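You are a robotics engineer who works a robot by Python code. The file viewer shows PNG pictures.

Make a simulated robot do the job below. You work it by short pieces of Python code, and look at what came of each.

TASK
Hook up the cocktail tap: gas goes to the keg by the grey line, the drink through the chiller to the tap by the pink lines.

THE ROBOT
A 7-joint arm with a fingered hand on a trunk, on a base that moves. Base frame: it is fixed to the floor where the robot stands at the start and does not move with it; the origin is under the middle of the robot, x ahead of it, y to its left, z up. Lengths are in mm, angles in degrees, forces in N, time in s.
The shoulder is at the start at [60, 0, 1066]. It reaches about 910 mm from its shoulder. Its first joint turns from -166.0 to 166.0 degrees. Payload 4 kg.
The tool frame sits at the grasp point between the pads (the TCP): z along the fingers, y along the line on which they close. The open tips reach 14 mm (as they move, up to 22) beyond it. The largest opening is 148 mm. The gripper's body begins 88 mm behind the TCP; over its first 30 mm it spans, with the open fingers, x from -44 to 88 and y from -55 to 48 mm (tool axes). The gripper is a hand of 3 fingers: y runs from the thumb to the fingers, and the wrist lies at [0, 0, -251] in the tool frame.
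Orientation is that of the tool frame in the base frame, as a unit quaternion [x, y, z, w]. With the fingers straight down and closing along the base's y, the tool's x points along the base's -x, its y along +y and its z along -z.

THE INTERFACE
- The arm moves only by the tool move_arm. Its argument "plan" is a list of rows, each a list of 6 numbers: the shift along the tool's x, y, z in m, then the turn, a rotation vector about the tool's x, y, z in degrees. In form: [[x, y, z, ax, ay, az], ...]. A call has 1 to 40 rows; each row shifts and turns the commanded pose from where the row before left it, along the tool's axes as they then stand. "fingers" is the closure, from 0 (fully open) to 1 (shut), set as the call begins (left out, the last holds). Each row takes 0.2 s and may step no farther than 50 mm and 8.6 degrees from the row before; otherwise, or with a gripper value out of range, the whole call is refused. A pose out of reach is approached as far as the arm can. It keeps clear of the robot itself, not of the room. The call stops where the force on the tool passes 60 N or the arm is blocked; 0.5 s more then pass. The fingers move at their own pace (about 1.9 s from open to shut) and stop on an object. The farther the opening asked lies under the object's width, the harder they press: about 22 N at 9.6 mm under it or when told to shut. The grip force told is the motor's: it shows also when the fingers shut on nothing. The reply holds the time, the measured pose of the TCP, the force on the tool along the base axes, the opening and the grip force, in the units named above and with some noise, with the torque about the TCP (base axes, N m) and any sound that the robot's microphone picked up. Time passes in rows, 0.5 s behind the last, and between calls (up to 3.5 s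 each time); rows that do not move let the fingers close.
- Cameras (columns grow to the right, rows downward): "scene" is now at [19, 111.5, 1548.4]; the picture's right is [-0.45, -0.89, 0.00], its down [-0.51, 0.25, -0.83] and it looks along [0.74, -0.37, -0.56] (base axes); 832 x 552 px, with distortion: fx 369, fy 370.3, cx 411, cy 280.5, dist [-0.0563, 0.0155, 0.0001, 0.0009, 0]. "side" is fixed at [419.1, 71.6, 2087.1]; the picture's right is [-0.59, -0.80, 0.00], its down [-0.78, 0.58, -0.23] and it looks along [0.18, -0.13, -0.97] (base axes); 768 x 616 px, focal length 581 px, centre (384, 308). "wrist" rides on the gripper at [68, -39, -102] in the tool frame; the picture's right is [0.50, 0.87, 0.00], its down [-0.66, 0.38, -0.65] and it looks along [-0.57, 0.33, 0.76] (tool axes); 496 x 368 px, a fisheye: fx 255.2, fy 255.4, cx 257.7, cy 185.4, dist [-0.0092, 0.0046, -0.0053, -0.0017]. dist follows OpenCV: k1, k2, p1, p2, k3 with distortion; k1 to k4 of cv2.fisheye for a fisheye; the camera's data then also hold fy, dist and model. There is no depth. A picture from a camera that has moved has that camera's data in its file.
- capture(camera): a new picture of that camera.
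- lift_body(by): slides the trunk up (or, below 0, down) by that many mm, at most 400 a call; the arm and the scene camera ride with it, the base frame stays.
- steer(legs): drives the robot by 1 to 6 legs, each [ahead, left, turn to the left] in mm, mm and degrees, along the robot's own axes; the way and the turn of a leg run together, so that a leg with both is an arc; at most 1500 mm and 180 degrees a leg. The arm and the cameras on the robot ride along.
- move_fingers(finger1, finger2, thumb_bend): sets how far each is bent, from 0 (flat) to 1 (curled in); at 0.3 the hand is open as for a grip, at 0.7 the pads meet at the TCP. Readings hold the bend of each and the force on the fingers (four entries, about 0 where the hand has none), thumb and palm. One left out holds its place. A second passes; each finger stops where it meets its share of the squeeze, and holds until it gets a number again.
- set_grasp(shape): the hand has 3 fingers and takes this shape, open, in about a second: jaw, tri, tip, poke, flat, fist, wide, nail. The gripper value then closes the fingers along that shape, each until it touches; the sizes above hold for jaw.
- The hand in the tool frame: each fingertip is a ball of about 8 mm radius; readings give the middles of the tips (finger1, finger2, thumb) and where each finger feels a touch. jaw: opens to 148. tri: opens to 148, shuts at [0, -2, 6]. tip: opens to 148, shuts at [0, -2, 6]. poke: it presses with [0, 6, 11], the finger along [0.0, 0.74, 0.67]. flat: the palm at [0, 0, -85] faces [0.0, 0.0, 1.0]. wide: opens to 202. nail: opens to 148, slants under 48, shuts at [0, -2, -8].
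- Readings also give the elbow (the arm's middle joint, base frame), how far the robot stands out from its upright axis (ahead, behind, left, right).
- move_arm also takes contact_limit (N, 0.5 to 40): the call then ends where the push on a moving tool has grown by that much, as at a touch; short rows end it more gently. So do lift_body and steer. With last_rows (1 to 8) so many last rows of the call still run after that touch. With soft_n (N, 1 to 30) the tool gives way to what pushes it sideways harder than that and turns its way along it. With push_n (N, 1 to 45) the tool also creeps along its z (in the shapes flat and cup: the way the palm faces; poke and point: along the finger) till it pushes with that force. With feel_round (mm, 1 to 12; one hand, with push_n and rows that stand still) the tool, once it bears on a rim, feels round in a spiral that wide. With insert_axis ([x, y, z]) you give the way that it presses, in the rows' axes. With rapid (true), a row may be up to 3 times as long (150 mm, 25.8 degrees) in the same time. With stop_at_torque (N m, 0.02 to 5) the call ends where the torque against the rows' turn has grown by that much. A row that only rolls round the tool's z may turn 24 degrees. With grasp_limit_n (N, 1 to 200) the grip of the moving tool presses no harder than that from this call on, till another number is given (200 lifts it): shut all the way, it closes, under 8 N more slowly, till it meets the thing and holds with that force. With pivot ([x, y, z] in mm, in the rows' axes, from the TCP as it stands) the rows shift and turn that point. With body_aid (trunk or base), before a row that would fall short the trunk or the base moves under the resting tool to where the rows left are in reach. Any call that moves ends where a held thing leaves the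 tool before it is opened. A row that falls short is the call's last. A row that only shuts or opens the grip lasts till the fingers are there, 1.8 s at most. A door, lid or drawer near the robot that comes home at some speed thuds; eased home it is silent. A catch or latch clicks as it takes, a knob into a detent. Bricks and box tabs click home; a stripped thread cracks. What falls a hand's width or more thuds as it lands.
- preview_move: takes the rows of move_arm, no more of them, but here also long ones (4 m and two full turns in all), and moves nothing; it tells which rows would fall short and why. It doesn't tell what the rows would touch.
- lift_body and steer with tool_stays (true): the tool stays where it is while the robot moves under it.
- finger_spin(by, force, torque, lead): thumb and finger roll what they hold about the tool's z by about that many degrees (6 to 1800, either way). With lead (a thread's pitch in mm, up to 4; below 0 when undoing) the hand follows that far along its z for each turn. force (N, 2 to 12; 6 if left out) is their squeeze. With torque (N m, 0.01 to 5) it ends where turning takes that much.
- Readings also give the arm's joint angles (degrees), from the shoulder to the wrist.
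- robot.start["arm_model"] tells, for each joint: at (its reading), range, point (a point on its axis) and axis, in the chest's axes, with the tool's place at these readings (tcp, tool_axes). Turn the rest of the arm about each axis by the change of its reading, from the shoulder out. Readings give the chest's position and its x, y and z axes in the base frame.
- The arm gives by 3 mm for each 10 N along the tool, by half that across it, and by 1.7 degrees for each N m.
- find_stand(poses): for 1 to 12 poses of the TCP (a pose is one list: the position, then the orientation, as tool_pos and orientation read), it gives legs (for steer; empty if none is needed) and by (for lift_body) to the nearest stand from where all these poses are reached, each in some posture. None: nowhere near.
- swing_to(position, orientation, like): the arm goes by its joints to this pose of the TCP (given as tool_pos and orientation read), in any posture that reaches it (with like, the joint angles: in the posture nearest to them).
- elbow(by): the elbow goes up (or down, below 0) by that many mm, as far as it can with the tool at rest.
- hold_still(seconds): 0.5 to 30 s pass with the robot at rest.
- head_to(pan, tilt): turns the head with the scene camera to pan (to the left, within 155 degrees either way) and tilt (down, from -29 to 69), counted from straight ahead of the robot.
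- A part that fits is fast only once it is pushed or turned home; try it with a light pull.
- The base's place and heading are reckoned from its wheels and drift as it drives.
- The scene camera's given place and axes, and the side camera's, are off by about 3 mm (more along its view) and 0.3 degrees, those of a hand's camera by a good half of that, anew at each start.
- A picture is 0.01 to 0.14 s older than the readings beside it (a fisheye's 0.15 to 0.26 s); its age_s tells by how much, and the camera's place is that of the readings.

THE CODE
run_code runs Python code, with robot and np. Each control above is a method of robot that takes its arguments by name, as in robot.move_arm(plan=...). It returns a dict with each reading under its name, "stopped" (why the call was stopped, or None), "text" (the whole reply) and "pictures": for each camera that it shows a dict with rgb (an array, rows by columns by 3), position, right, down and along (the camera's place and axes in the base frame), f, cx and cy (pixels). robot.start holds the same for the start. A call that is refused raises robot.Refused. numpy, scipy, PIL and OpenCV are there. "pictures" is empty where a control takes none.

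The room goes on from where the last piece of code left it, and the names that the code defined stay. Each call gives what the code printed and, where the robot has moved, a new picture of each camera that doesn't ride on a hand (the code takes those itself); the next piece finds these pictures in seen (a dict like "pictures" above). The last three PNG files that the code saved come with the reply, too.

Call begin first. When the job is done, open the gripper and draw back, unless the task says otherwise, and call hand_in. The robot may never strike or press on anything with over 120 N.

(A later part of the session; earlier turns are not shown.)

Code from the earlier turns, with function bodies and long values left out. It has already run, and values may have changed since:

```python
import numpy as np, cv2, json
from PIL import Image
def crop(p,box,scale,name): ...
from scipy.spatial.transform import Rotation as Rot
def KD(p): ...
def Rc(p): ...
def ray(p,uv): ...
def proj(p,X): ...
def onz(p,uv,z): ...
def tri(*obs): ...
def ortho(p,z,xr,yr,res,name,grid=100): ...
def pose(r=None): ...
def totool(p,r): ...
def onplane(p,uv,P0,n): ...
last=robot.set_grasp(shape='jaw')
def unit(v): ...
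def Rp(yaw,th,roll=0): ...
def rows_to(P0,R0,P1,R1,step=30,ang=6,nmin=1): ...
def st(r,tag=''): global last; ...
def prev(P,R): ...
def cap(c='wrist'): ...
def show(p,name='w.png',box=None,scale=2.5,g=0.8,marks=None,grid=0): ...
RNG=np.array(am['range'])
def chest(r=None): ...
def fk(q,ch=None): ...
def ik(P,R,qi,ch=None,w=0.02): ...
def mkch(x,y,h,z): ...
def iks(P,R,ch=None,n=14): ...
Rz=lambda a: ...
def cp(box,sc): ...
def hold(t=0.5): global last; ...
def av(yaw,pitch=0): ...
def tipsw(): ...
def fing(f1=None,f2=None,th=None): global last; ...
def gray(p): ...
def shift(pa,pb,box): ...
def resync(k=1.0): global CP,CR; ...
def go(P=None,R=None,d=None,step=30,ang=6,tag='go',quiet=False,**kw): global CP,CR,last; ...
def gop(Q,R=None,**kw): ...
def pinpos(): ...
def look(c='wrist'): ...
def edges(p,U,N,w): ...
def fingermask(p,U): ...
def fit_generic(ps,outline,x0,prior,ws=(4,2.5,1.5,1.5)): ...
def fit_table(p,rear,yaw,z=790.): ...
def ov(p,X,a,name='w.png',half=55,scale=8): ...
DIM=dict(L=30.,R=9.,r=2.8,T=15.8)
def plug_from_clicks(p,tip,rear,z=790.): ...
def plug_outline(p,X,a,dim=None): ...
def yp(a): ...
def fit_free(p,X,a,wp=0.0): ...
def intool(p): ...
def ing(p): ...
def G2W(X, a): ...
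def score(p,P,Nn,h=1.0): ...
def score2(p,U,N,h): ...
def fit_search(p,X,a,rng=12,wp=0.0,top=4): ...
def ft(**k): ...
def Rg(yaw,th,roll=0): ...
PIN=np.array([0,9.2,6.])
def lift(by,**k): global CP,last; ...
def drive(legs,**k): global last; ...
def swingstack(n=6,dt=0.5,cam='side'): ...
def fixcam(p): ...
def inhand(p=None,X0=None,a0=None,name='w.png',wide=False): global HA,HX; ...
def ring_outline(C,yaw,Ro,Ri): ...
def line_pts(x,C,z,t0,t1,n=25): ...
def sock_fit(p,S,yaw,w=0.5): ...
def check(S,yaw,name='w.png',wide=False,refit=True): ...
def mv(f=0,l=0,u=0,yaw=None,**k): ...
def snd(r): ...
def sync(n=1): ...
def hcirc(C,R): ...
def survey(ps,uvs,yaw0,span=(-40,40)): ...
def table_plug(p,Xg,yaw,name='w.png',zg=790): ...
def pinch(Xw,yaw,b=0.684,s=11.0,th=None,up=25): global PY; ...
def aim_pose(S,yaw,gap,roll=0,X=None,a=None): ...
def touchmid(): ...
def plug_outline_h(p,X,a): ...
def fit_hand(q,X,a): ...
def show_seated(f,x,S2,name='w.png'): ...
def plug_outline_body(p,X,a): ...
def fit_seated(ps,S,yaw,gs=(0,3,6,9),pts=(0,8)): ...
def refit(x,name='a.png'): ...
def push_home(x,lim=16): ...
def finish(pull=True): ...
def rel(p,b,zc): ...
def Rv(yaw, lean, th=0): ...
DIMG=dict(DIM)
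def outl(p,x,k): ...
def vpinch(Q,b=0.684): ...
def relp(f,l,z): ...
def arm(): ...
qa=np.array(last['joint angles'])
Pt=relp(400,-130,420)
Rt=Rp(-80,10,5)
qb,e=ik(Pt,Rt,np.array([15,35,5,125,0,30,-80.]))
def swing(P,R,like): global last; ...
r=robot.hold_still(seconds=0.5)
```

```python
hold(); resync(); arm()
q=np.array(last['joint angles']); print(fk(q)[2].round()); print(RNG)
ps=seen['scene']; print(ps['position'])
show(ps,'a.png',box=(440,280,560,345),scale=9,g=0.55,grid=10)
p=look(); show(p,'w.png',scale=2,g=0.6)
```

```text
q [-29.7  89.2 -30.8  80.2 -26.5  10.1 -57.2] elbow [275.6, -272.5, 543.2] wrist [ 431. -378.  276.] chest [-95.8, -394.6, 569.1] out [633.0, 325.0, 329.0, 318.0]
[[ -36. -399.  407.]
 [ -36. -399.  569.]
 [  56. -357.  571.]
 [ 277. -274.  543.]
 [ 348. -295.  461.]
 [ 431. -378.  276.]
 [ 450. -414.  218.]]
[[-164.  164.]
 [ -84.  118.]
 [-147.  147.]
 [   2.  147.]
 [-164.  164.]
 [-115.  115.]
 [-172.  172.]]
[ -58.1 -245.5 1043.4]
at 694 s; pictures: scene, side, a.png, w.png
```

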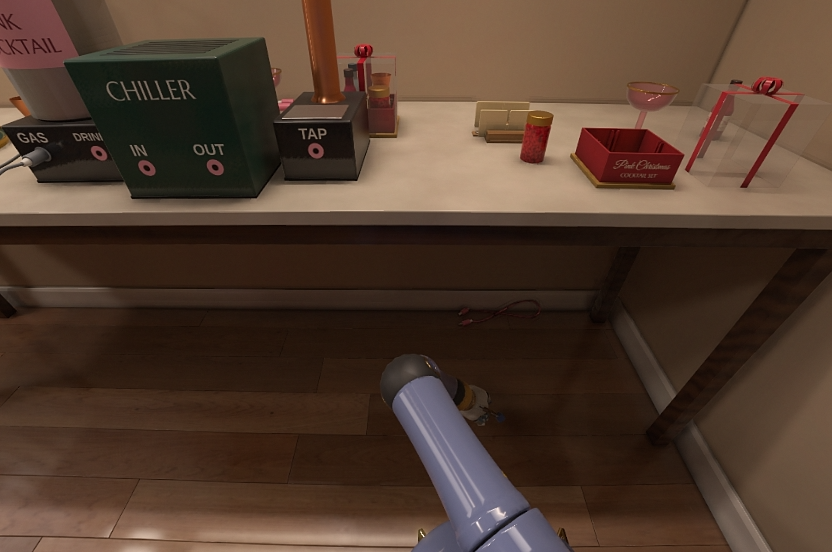

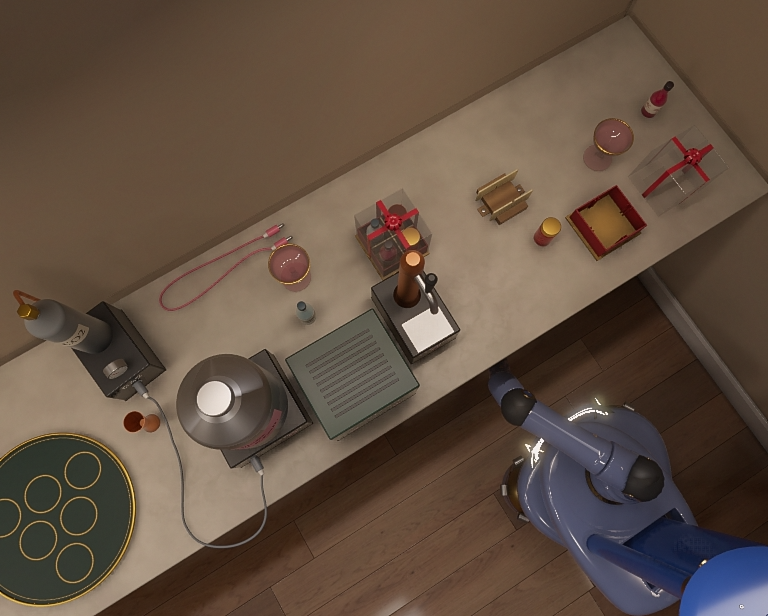

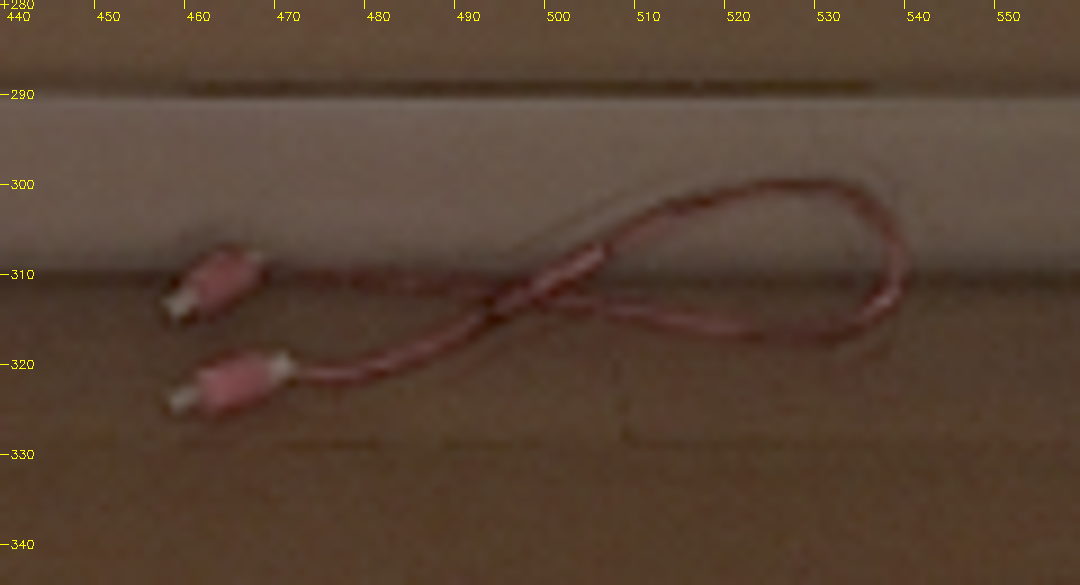

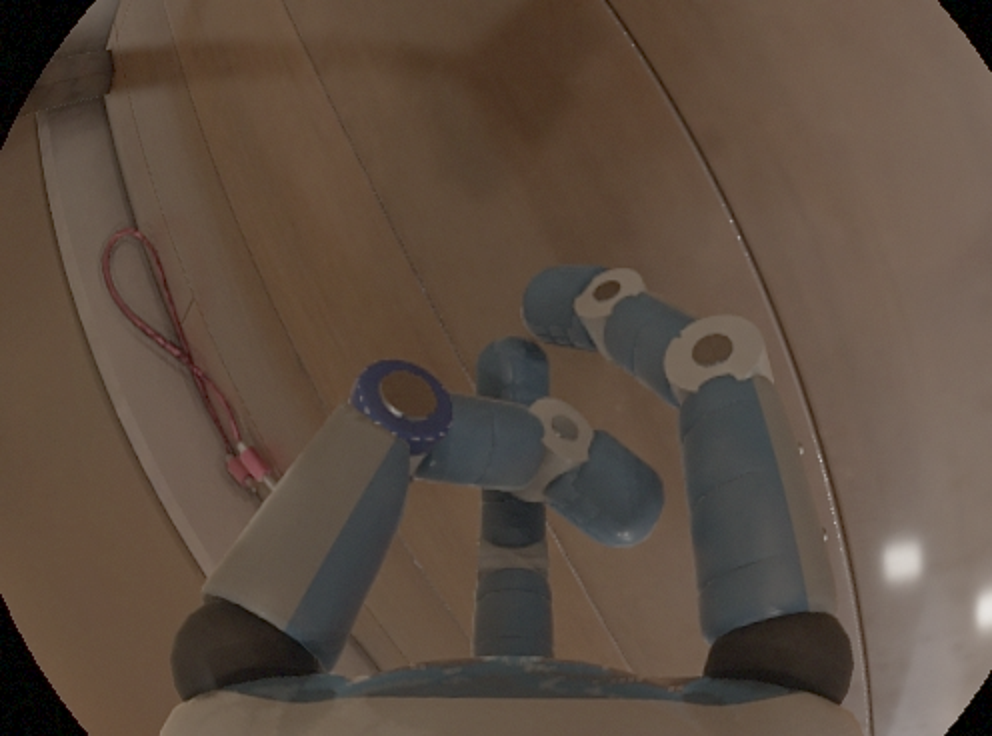

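```python
c=cp((440,280,560,345),9)
for nm,t,b in [('near',c(175,403),c(275,368)),('far',c(170,308),c(252,260))]:
    T=onz(ps,t,9); B=onz(ps,b,9); print(nm,T,B,yp((T-B)/np.linalg.norm(T-B)),np.linalg.norm(T-B))
for u in [c(330,375),c(420,358),c(490,318),c(600,250)]: print(onz(ps,u,3))
for u in [c(50,278),c(500,278),c(1000,282)]: print('skirt',onz(ps,u,0))
qn=np.array(last['joint angles'])
for bx,by,h in [(230,-470,-5),(250,-450,-5),(200,-420,-5),(230,-400,-5),(260,-480,5)]:
  for yaw,th,roll in [(-65,35,5),(-55,40,0),(-60,45,0),(-50,45,0),(-55,55,0)]:
    R=Rp(yaw,th,roll); P=np.array([902,-534,9])-R@PIN
    ch=mkch(bx,by,h,569); q,e=ik(P,R,qn,ch); pts=fk(q,ch)[2]
    print(bx,by,h,yaw,th,roll,'e',round(e,1),q.round(),'elbow',pts[3].round(),'d',np.linalg.norm(pts[5]-pts[1]).round())
```

```text
near [ 895.2 -507.8    9. ] [ 911.8 -554.3    9. ] [109.6   0. ] 49.44249939816201
far [ 951.2 -515.8    9. ] [ 977.8 -557.5    9. ] [122.4   0. ] 49.46853897145422
[ 911.3 -579.     3. ]
[ 918.  -620.2    3. ]
[ 939.2 -656.7    3. ]
[ 977. -717.    3.]
skirt [ 983.  -468.1    0. ]
skirt [ 966.2 -668.6    0. ]
skirt [ 944.6 -892.5    0. ]
230 -470 -5 -65 35 5 e 0.0 [-21. 104. -24.  43. -25.  29. -68.] elbow [ 601. -399.  458.] d 641.0
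230 -470 -5 -55 40 0 e 0.0 [-25. 105. -28.  46. -30.  26. -69.] elbow [ 593. -381.  452.] d 636.0
230 -470 -5 -60 45 0 e 0.0 [-26. 110. -31.  36. -28.  36. -64.] elbow [ 582. -383.  424.] d 650.0
230 -470 -5 -50 45 0 e 0.0 [-32. 107. -36.  51. -32.  20. -60.] elbow [ 579. -354.  441.] d 628.0
230 -470 -5 -55 55 0 e 0.0 [-33. 116. -41.  37. -32.  36. -52.] elbow [ 559. -361.  399.] d 649.0
250 -450 -5 -65 35 5 e 0.0 [-23. 101. -26.  54. -27.  22. -64.] elbow [ 624. -371.  475.] d 622.0
250 -450 -5 -55 40 0 e 0.0 [-28. 103. -31.  56. -31.  19. -65.] elbow [ 614. -349.  464.] d 618.0
250 -450 -5 -60 45 0 e 0.0 [-29. 107. -33.  49. -29.  28. -59.] elbow [ 604. -345.  442.] d 631.0
250 -450 -5 -50 45 0 e 0.0 [-35. 107. -40.  59. -31.  13. -57.] elbow [ 594. -319.  444.] d 610.0
250 -450 -5 -55 55 0 e 0.0 [-37. 114. -43.  49. -31.  28. -47.] elbow [ 574. -319.  408.] d 630.0
200 -420 -5 -65 35 5 e 0.1 [-10. 113. -22.  19. -22.  38. -81.] elbow [ 557. -413.  407.] d 663.0
200 -420 -5 -55 40 0 e 0.0 [-15. 111. -26.  29. -28.  31. -80.] elbow [ 562. -391.  420.] d 658.0
200 -420 -5 -60 45 0 e 4.4 [-12. 118. -24.  13. -35.  43. -74.] elbow [ 541. -403.  382.] d 664.0
200 -420 -5 -50 45 0 e 0.0 [-20. 110. -34.  38. -33.  23. -69.] elbow [ 560. -364.  425.] d 648.0
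200 -420 -5 -55 55 0 e 2.4 [-13. 118.  -8.  20. -74.  45. -55.] elbow [ 538. -391.  379.] d 663.0
230 -400 -5 -65 35 5 e 0.0 [-14. 103. -24.  45. -27.  23. -72.] elbow [ 608. -367.  461.] d 638.0
230 -400 -5 -55 40 0 e 0.0 [-19. 105. -30.  48. -32.  20. -71.] elbow [ 603. -345.  454.] d 632.0
230 -400 -5 -60 45 0 e 0.0 [-21. 109. -33.  41. -30.  28. -65.] elbow [ 592. -340.  431.] d 644.0
230 -400 -5 -50 45 0 e 0.0 [-26. 108. -40.  53. -33.  13. -61.] elbow [ 588. -314.  438.] d 623.0
230 -400 -5 -55 55 0 e 0.0 [-29. 116. -45.  43. -33.  27. -50.] elbow [ 568. -311.  400.] d 641.0
260 -480 5 -65 35 5 e 0.0 [-16. 100. -27.  57. -25.  21. -63.] elbow [ 629. -371.  479.] d 616.0
260 -480 5 -55 40 0 e 0.0 [-21. 102. -32.  58. -29.  19. -63.] elbow [ 617. -350.  467.] d 612.0
260 -480 5 -60 45 0 e 0.0 [-23. 106. -34.  52. -27.  28. -58.] elbow [ 608. -346.  446.] d 626.0
260 -480 5 -50 45 0 e 0.0 [-28. 107. -40.  62. -29.  14. -56.] elbow [ 595. -321.  446.] d 604.0
260 -480 5 -55 55 0 e 0.0 [-31. 114. -43.  52. -29.  28. -47.] elbow [ 576. -321.  410.] d 626.0
at 694 s; pictures: none, as the robot has not moved
```

```python
fing(0.61,0.61,None)
drive([[240,0,0]]); arm()
p=look(); show(p,'w.png',scale=2,g=0.6)
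```

```text
fing [0.61, 0.61, 0.99] [[21.3, 12.2, 5.6], [-20.4, 11.8, 5.1], [-0.1, 28.1, -37.9]] ff [0.0, 0.0, 0.0, 0.0, 0.0, 0.1] grip 0.0 F [-0.4, -1.1, -0.5]
base [149.4, -413.8, -4.7] tool [740.6, -525.6, 69.4] stop None ff [0.0, 0.0, 0.0, 0.0, 0.0, 0.0]
q [-29.7  89.2 -30.8  80.2 -26.5  10.1 -57.2] elbow [518.0, -292.4, 543.2] wrist [ 674. -397.  275.] chest [147.2, -413.9, 568.3] out [638.0, 330.0, 329.0, 319.0]
at 699 s; pictures: scene, side, w.png
```

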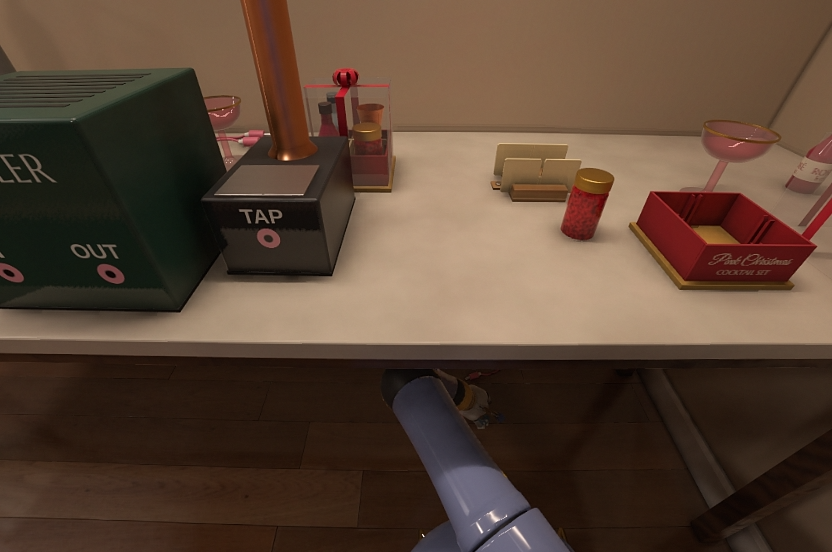

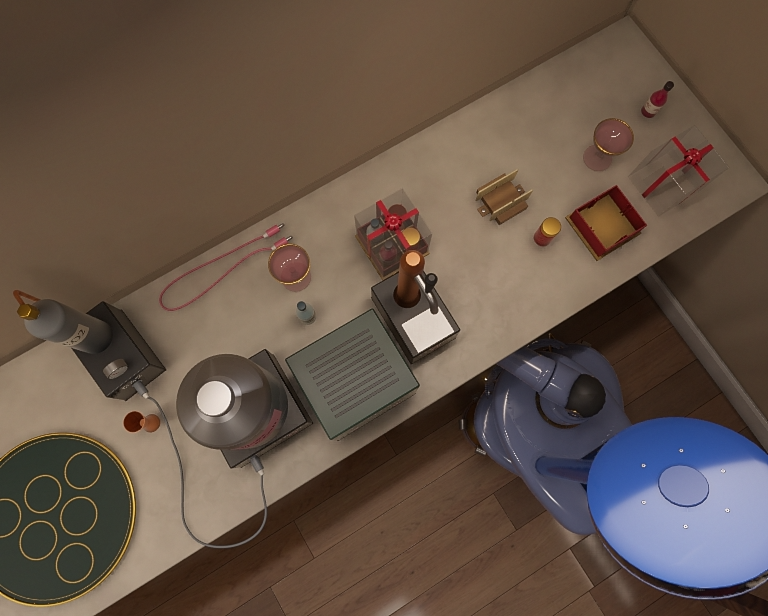

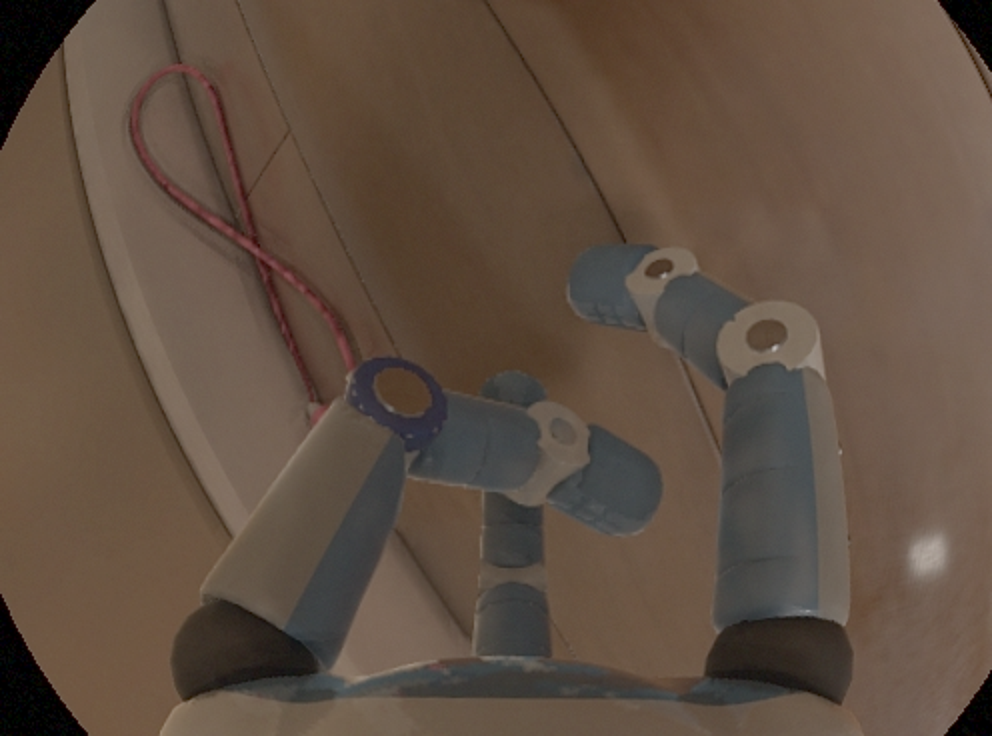

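```python
drive([[82,0,0]],contact_limit=15); arm()
R=Rp(-68,35,5)
prev(np.array([885,-490,55])-R@PIN,R)
gop([885,-490,55],R,step=15,contact_limit=5); arm()
p=look(); show(p,'w.png',scale=2,g=0.6,grid=50)
```

```text
base [228.3, -420.2, -4.5] tool [823.3, -533.5, 71.1] stop None ff [0.0, 0.1, 0.0, 0.0, 0.0, 0.0]
q [-29.7  89.2 -30.8  80.2 -26.5  10.1 -57.2] elbow [601.2, -298.1, 542.0] wrist [ 757. -404.  275.] chest [230.1, -421.2, 568.5] out [638.0, 322.0, 329.0, 319.0]
every row is in reach
fingertips at the last pose, as now bent (base frame): [[864.0, -494.0, 51.0], [903.0, -479.0, 54.0], [867.0, -452.0, 79.0]]
go P [884.3, -491.9, 63.9] err [-1.4  2.2 -1.3] [-0.   0.1 -0.1] F [0.0, 0.2, -0.4] ff [0.1, 0.1, 0.1, 0.0, 0.0, 0.0] stop None
q [-24.3  93.1 -24.   59.7 -27.2  24.9 -63.6] elbow [607.7, -329.4, 515.2] wrist [ 816. -365.  269.] chest [230.0, -421.1, 568.5] out [696.0, 322.0, 329.0, 319.0]
at 706 s; pictures: scene, side, w.png
```

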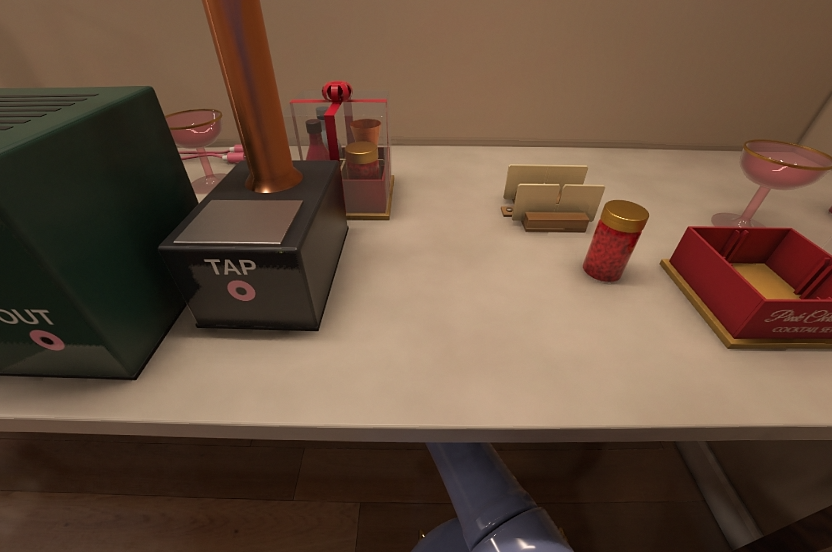

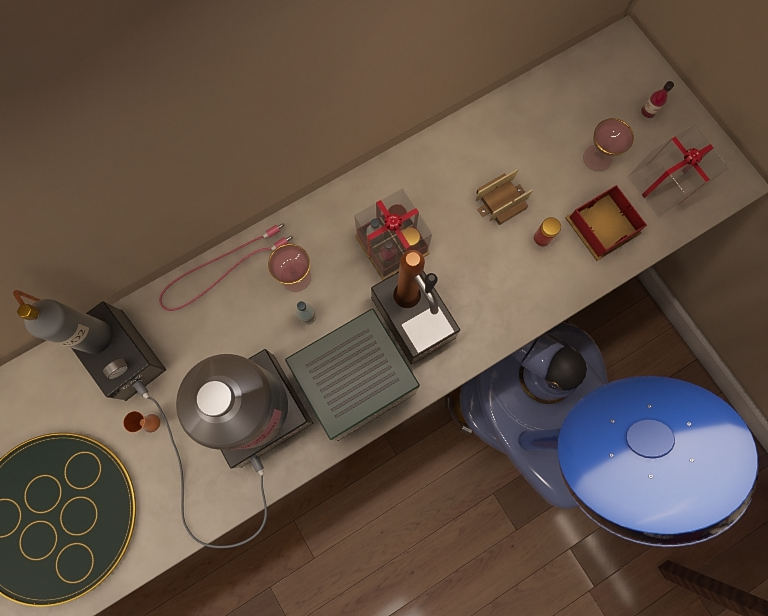

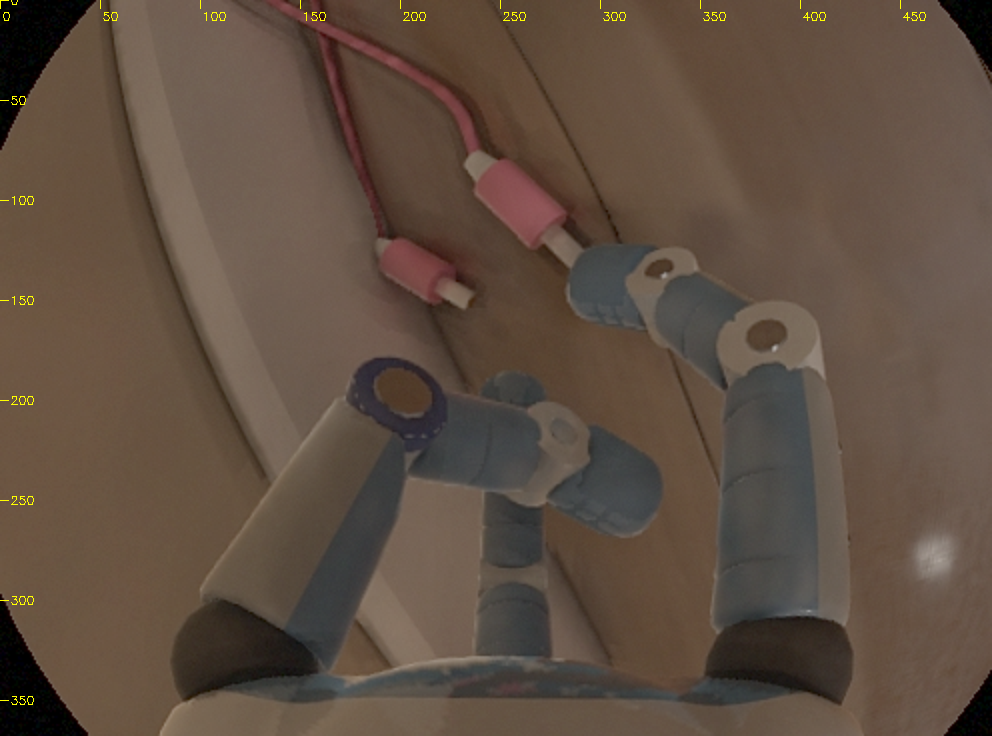

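```python
f=fixcam(p)
B=onz(f,(245,88),9); Fr=onz(f,(275,117),9); print(B,Fr,yp(unit(Fr-B)),np.linalg.norm(Fr-B))
X,y,e=fit_table(f,B,yp(unit(Fr-B))[0],9.); print(X,y,e)
X2,a2,e2=fit_free(f,X,av(y),0.05); print(X2,yp(a2),e2)
ov(f,X,av(y),'a.png')
B=onz(f,(195,126),9); Fr=onz(f,(222,143),9); Xf,yf,e=fit_table(f,B,yp(unit(Fr-B))[0],9.); print('far',Xf,yf,e)
for u in [(207,139),(235,190),(300,325)]: print(onz(f,u,0))
```

```text
[ 902.7 -550.     9. ] [ 893.3 -519.3    9. ] [107.1   0. ] 32.095124522126675
[ 902.1 -550.3    9. ] 106.64910819898488 0.29839409613153894
[ 898.8 -548.5   14.5] [106.8  -0.4] 0.04591218074567745
far [ 967.6 -551.8    9. ] 125.05799703508569 0.2836763721660537
[ 972.3 -539.4    0. ]
[ 972.9 -485.2    0. ]
[ 994.5 -310.9    0. ]
at 706 s; pictures: a.png
```

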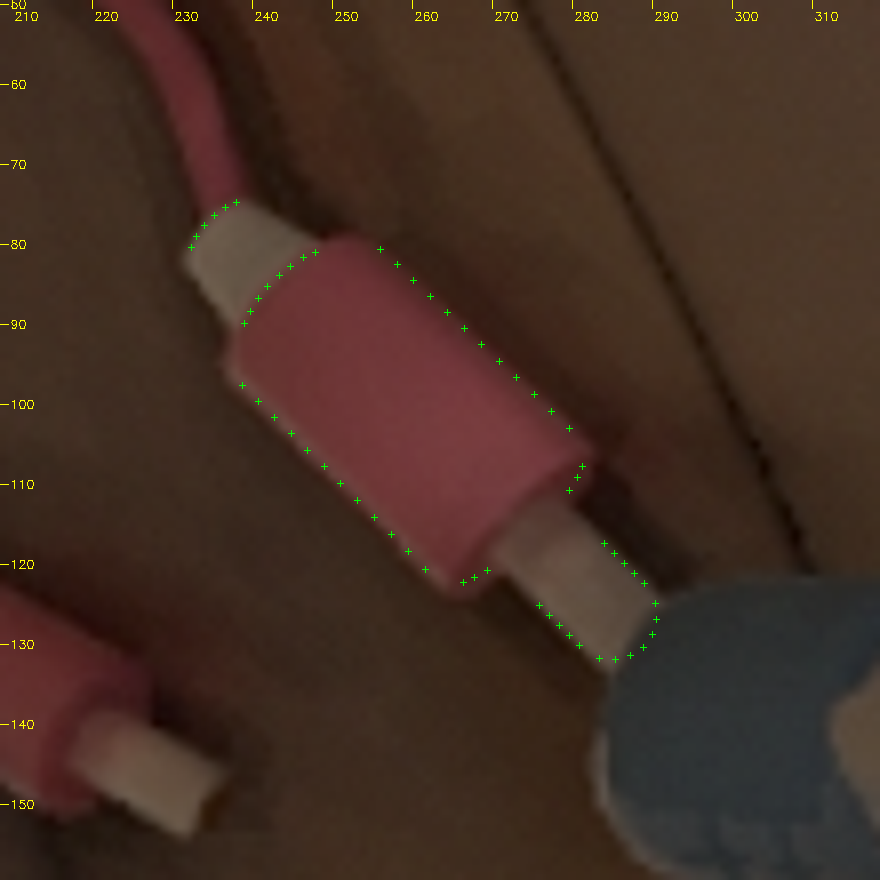

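```python
XF,YF=X2.copy(),106.8
Q=XF+15*av(YF); R=Rp(-68,32,4)
prev(Q-R@PIN-[0,0,6],R)
gop(Q+[0,0,28],R,step=8,contact_limit=4); arm()
p=look(); f=fixcam(p)
X2,a2,e2,sc=fit_search(f,XF,av(YF),rng=10,wp=0.05); print(X2,yp(a2),e2,sc)
ov(f,X2,a2,'a.png',half=70,scale=6)
```

```text
every row is in reach
fingertips at the last pose, as now bent (base frame): [[874.0, -540.0, 4.0], [913.0, -524.0, 7.0], [878.0, -499.0, 34.0]]
go P [895.2, -536.5, 52.5] err [-0.3  2.1  0. ] [ 0.  -0.2  0.1] F [-0.1, 0.0, 0.8] ff [0.0, 0.1, 0.1, 0.1, 0.1, 0.0] stop None
q [-14.9  94.9 -19.5  53.4 -28.3  25.1 -72.1] elbow [618.0, -376.6, 507.4] wrist [ 832. -420.  263.] chest [230.0, -421.2, 568.5] out [710.0, 322.0, 329.0, 319.0]
[ 899.8 -549.1   13.4] [106.1  -2. ] 0.10548955301244908 1.2321540516024307
at 708 s; pictures: scene, side, a.png
```

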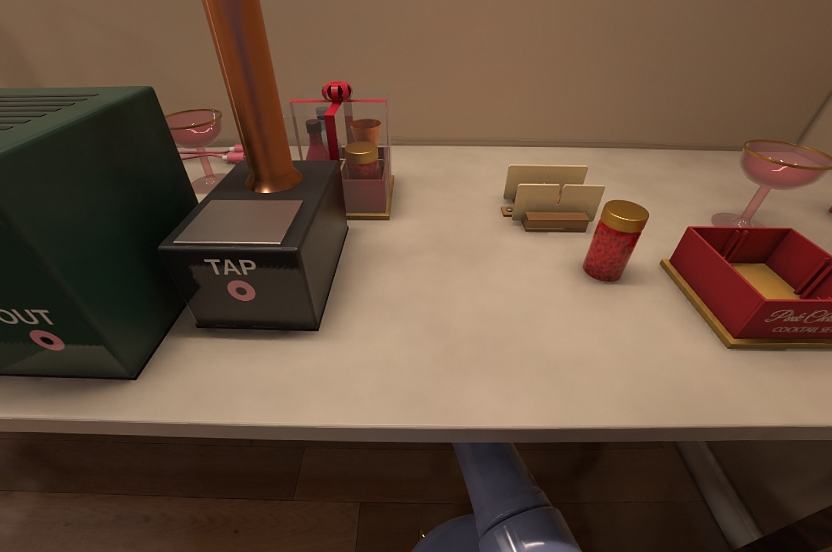

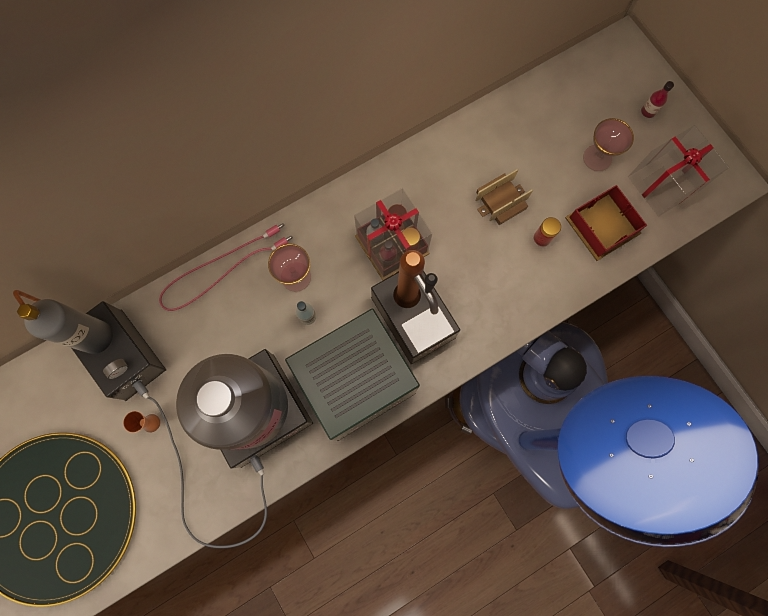

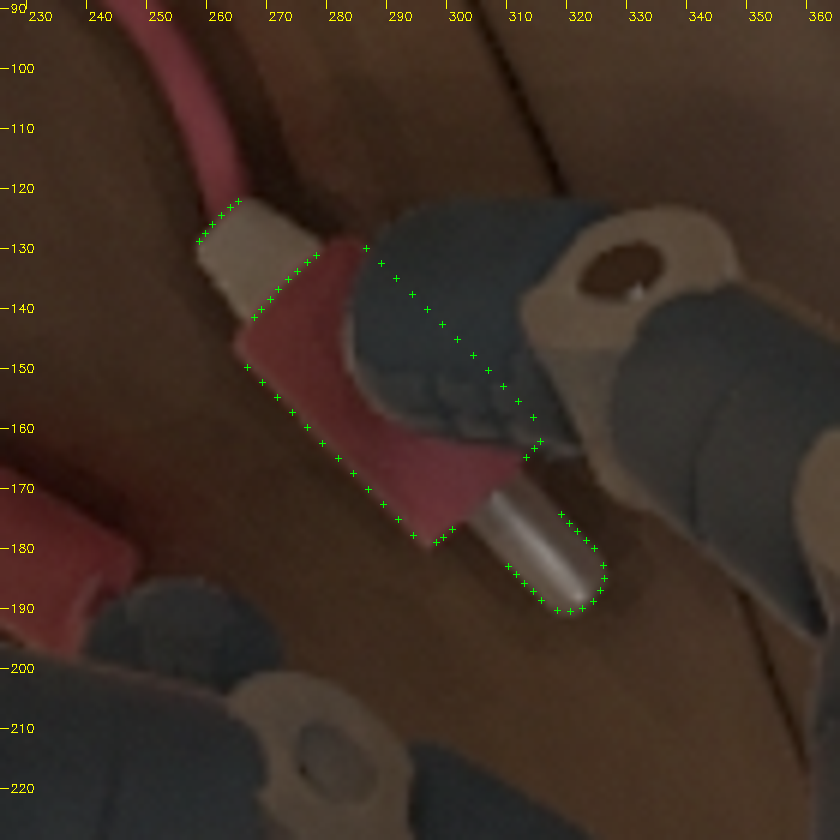

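```python
XF=np.array([899.6,-549.0,13.0]); Q=XF+15*av(106.3)
gop(Q+[0,0,10],step=3,quiet=True,contact_limit=3)
fing(0.625,0.625,None)
r=gop(Q+[0,0,-9],step=0.8,contact_limit=1.5); print(last.get('touch'),pinpos())
for i in range(4):
    hold()
    if max(last['finger forces'][:2])<0.25 and i>0: break
    go(d=[0,0,0.6],quiet=True)
print(pinpos())
fing(0.66,0.66,None); print(last.get('touch'))
fing(0.68,0.68,None); print(last.get('touch'))
p=look(); show(p,'w.png',box=(170,70,350,230),scale=5,g=0.6)
```

```text
fing [0.62, 0.62, 1.0] [[20.4, 10.0, 5.9], [-19.1, 11.0, 5.6], [-0.1, 28.1, -37.9]] ff [0.1, 0.0, 0.0, 0.0, 0.1, 0.0] grip 0.0 F [0.1, -0.7, -0.2]
go P [896.0, -537.9, 21.7] err [-0.5  1.2  7.8] [ 0.  -0.2  0.1] F [-0.7, -0.4, 2.2] ff [1.8, 0.0, 0.1, 0.0, 0.0, 0.1] stop stopped in row 15: the force on the tool changed by as much as was asked; the commanded pose now lies on the row's line, as far along as the tool got
[[15.3, 14.7, 15.5], None, None] [ 894.9 -533.3   11.8]
[ 894.9 -533.3   12.4]
fing [0.66, 0.66, 1.0] [[14.1, 7.0, 5.9], [-14.6, 7.3, 6.7], [-0.1, 28.1, -37.9]] ff [6.5, 6.4, 0.0, 0.0, 0.1, 0.1] grip 6.7 F [-0.1, 0.9, 0.0]
[[8.9, 6.6, 7.3], [-8.8, 8.0, 7.5], None]
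fing [0.64, 0.65, 1.0] [[14.0, 6.9, 9.3], [-12.3, 6.3, 7.8], [-0.1, 28.1, -37.9]] ff [10.2, 9.5, 0.0, 0.0, 0.0, 0.1] grip 9.4 F [-0.7, 0.8, 2.1]
[[8.5, 6.8, 10.9], [-8.6, 7.9, 9.2], None]
at 721 s; pictures: scene, side, w.png
```

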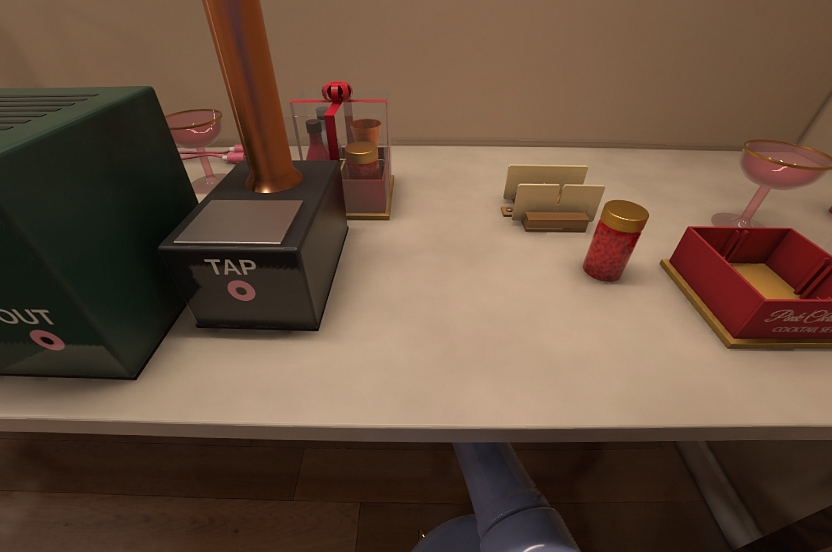

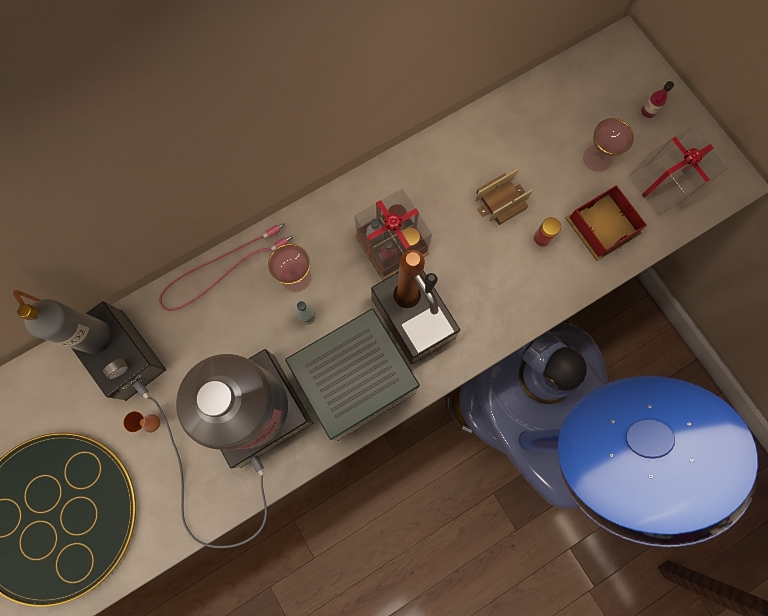

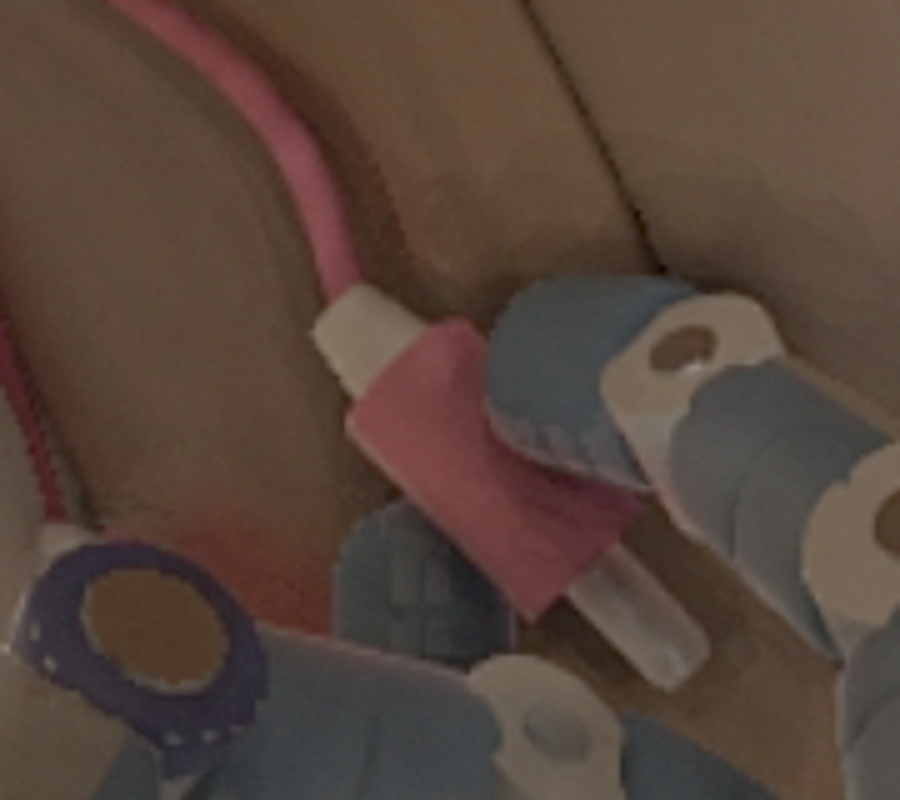

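```python
go(d=[0,0,18],step=3); print(last['fingertips'],last.get('touch'))
gop([800,-420,32],Rp(-72,32,0),step=12,contact_limit=5); arm()
print(last['fingertips'],last.get('touch'))
p=look(); show(p,'w.png',scale=2,g=0.6,grid=50)
```

```text
go P [896.1, -538.2, 40.3] err [ 0.1 -0.3  0. ] [ 0.  -0.1  0. ] F [0.5, 0.0, -1.0] ff [8.6, 8.8, 0.0, 0.0, 0.0, 0.0] stop None
[[13.7, 7.8, 9.4], [-13.3, 6.7, 8.0], [-0.1, 28.1, -37.9]] [[8.6, 7.6, 10.7], [-8.2, 8.1, 9.6], None]
go P [800.2, -426.0, 43.4] err [-1.2 -1.6  1.4] [ 0.1  0.2 -0.1] F [0.6, -0.2, 0.2] ff [8.4, 8.7, 0.0, 0.0, 0.1, 0.0] stop None
q [-32.9  90.2 -20.1  71.  -25.4  26.8 -57. ] elbow [592.2, -274.8, 532.6] wrist [ 762. -300.  257.] chest [229.9, -421.1, 568.5] out [606.0, 322.0, 329.0, 319.0]
[[13.7, 7.8, 9.4], [-13.3, 6.7, 8.0], [-0.1, 28.1, -37.9]] [[9.1, 8.8, 10.6], [-8.2, 7.7, 10.1], None]
at 729 s; pictures: scene, side, w.png
```

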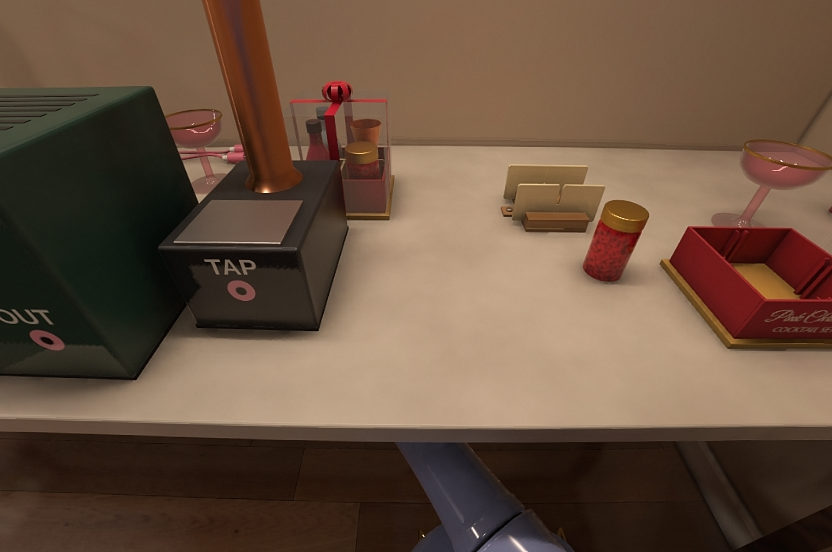

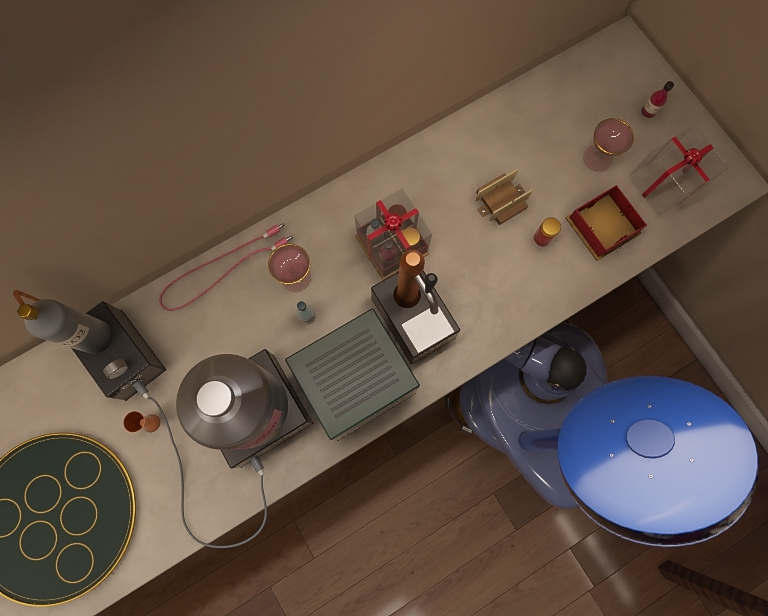

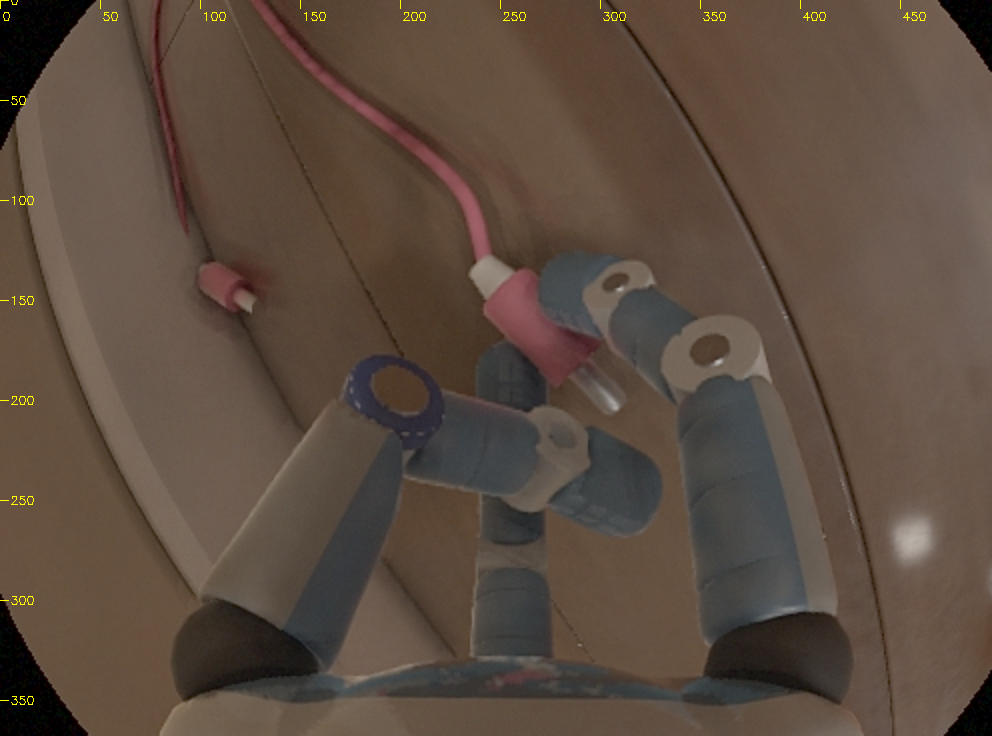

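```python
drive([[-200,120,0]],contact_limit=8); print(last['fingertips'],last.get('touch'))
pA=look()
if max(last['finger forces'][:2])>4:
    drive([[-150,150,0]],contact_limit=8); print(last['fingertips'],last.get('touch'))
arm()
p=look(); Image.fromarray(np.hstack([show(q_,None,scale=1.5,g=0.6) for q_ in (pA,p)])).save('w.png')
```

```text
base [34.4, -282.5, -5.0] tool [610.5, -292.2, 42.9] stop None ff [8.4, 8.5, 0.0, 0.0, 0.0, 0.1]
[[13.7, 7.8, 9.4], [-13.3, 6.7, 8.0], [-0.1, 28.1, -37.9]] [[9.8, 8.8, 11.0], [-8.1, 8.1, 10.4], None]
base [-101.2, -115.4, -4.6] tool [473.3, -126.7, 42.3] stop None ff [8.4, 8.7, 0.0, 0.0, 0.0, 0.0]
[[13.7, 7.8, 9.4], [-13.3, 6.7, 8.0], [-0.1, 28.1, -37.9]] [[9.0, 8.4, 11.2], [-7.5, 8.0, 10.0], None]
q [-32.8  90.3 -20.   70.9 -25.4  26.9 -57.1] elbow [262.6, 23.7, 533.3] wrist [435.  -1. 257.] chest [-98.0, -118.3, 569.3] out [606.0, 352.0, 329.0, 292.0]
at 741 s; pictures: scene, side, w.png
```

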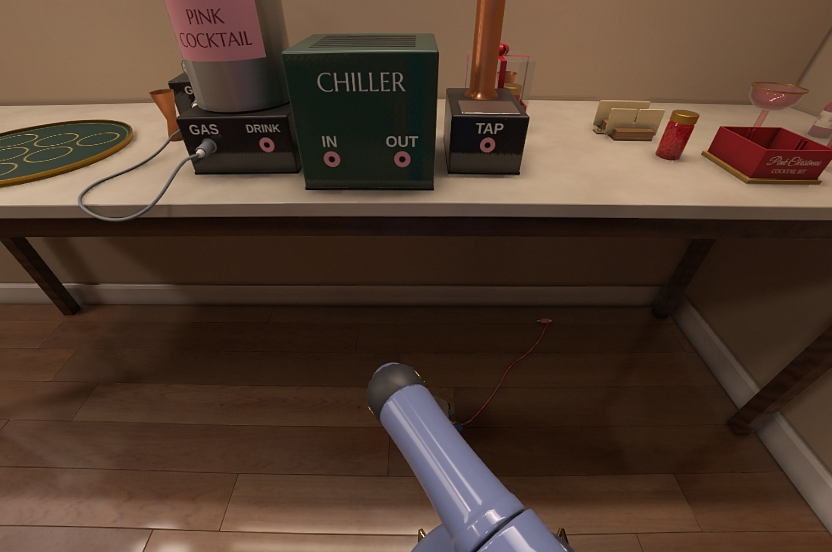

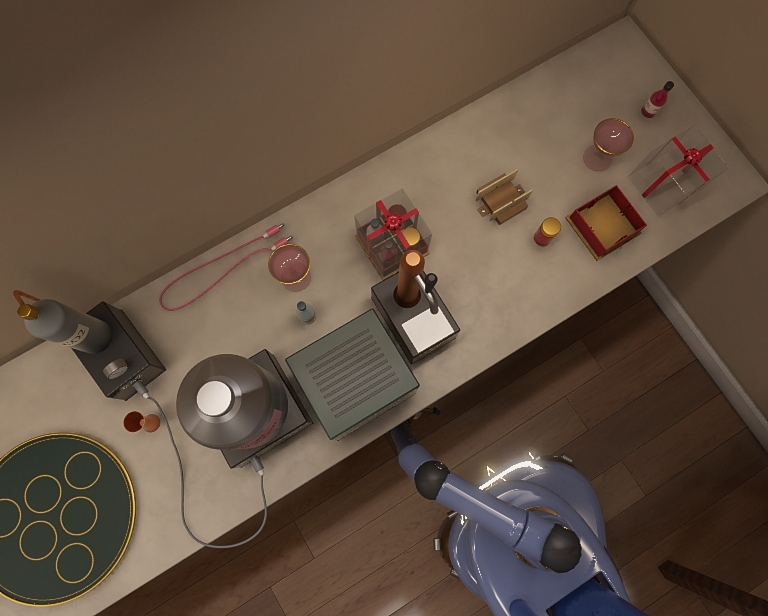

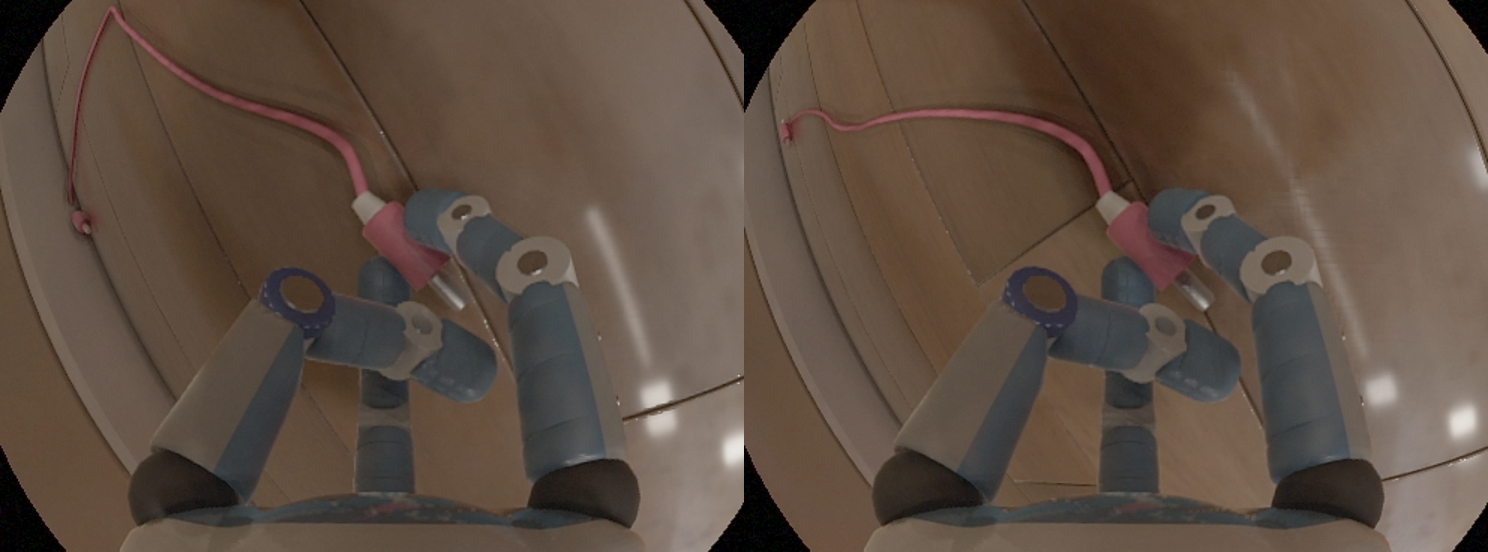

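```python
qn=np.array(last['joint angles'])
for yaw in (60,75,90):
    R=Rp(yaw,55); print(yaw); iks(np.array([400,50,12])-R@PIN,R,n=8)
R=Rp(-98,32,0); prev(np.array([400,50,30])-R@PIN,R)
```

```text
60
21 [ -7.9  97.1  -3.5  88.4 125.   61.   -3.1] elbow [ 291.1 -108.   491.6]
11 [ 18.1 101.1  20.8  88.4 -71.8 -36.6 161. ] elbow [ 265.1 -238.   471.2]
0 [ -23.    99.9  -17.5   88.4  -43.7  -72.9 -172. ] elbow [274.9 -32.8 477.3]
75
9 [  32.3  109.5   38.1   78.4 -145.8  -20.8 -152.3] elbow [ 220.7 -291.6  430.2]
1 [ 41.  117.   48.5  78.4 -10.9  18.5  61.1] elbow [ 182.9 -311.8  395.3]
1 [ 41.3 117.3  48.9  78.4 -12.7  18.6  62.5] elbow [ 181.3 -312.2  393.8]
0 [ -12.7   99.2  -12.8   78.4  -68.9  -65.8 -172. ] elbow [286.7 -87.  480.7]
0 [  20.2  102.5   24.1   78.4 -111.1  -32.  -172. ] elbow [ 259.4 -246.4  464.4]
0 [  20.2  102.5   24.1   78.4 -111.2  -32.  -172. ] elbow [ 259.4 -246.5  464.4]
90
11 [  21.   106.7   31.3   65.  -152.4  -39.  -144.1] elbow [ 252.3 -243.3  443. ]
11 [   3.8  100.9    6.3   65.  -111.7  -52.8 -161.3] elbow [ 282.5 -168.   470. ]
9 [  -0.5  100.7    0.5   65.  -104.2  -56.9 -162.9] elbow [ 285.  -148.2  471.2]
9 [ 25.1 109.4  37.7  65.   14.1  37.3  43.3] elbow [ 239.7 -258.3  430.6]
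6 [ 28.4 112.   43.   65.    2.2  36.7  50.3] elbow [ 228.1 -268.6  418.7]
3 [ 32.1 115.5  49.3  65.  -12.1  37.1  58.6] elbow [ 213.2 -278.   403.3]
every row is in reach
fingertips at the last pose, as now bent (base frame): [[386.0, 50.0, 29.0], [412.0, 46.0, 31.0], [405.0, 89.0, 59.0]]
at 741 s; pictures: scene, side
```

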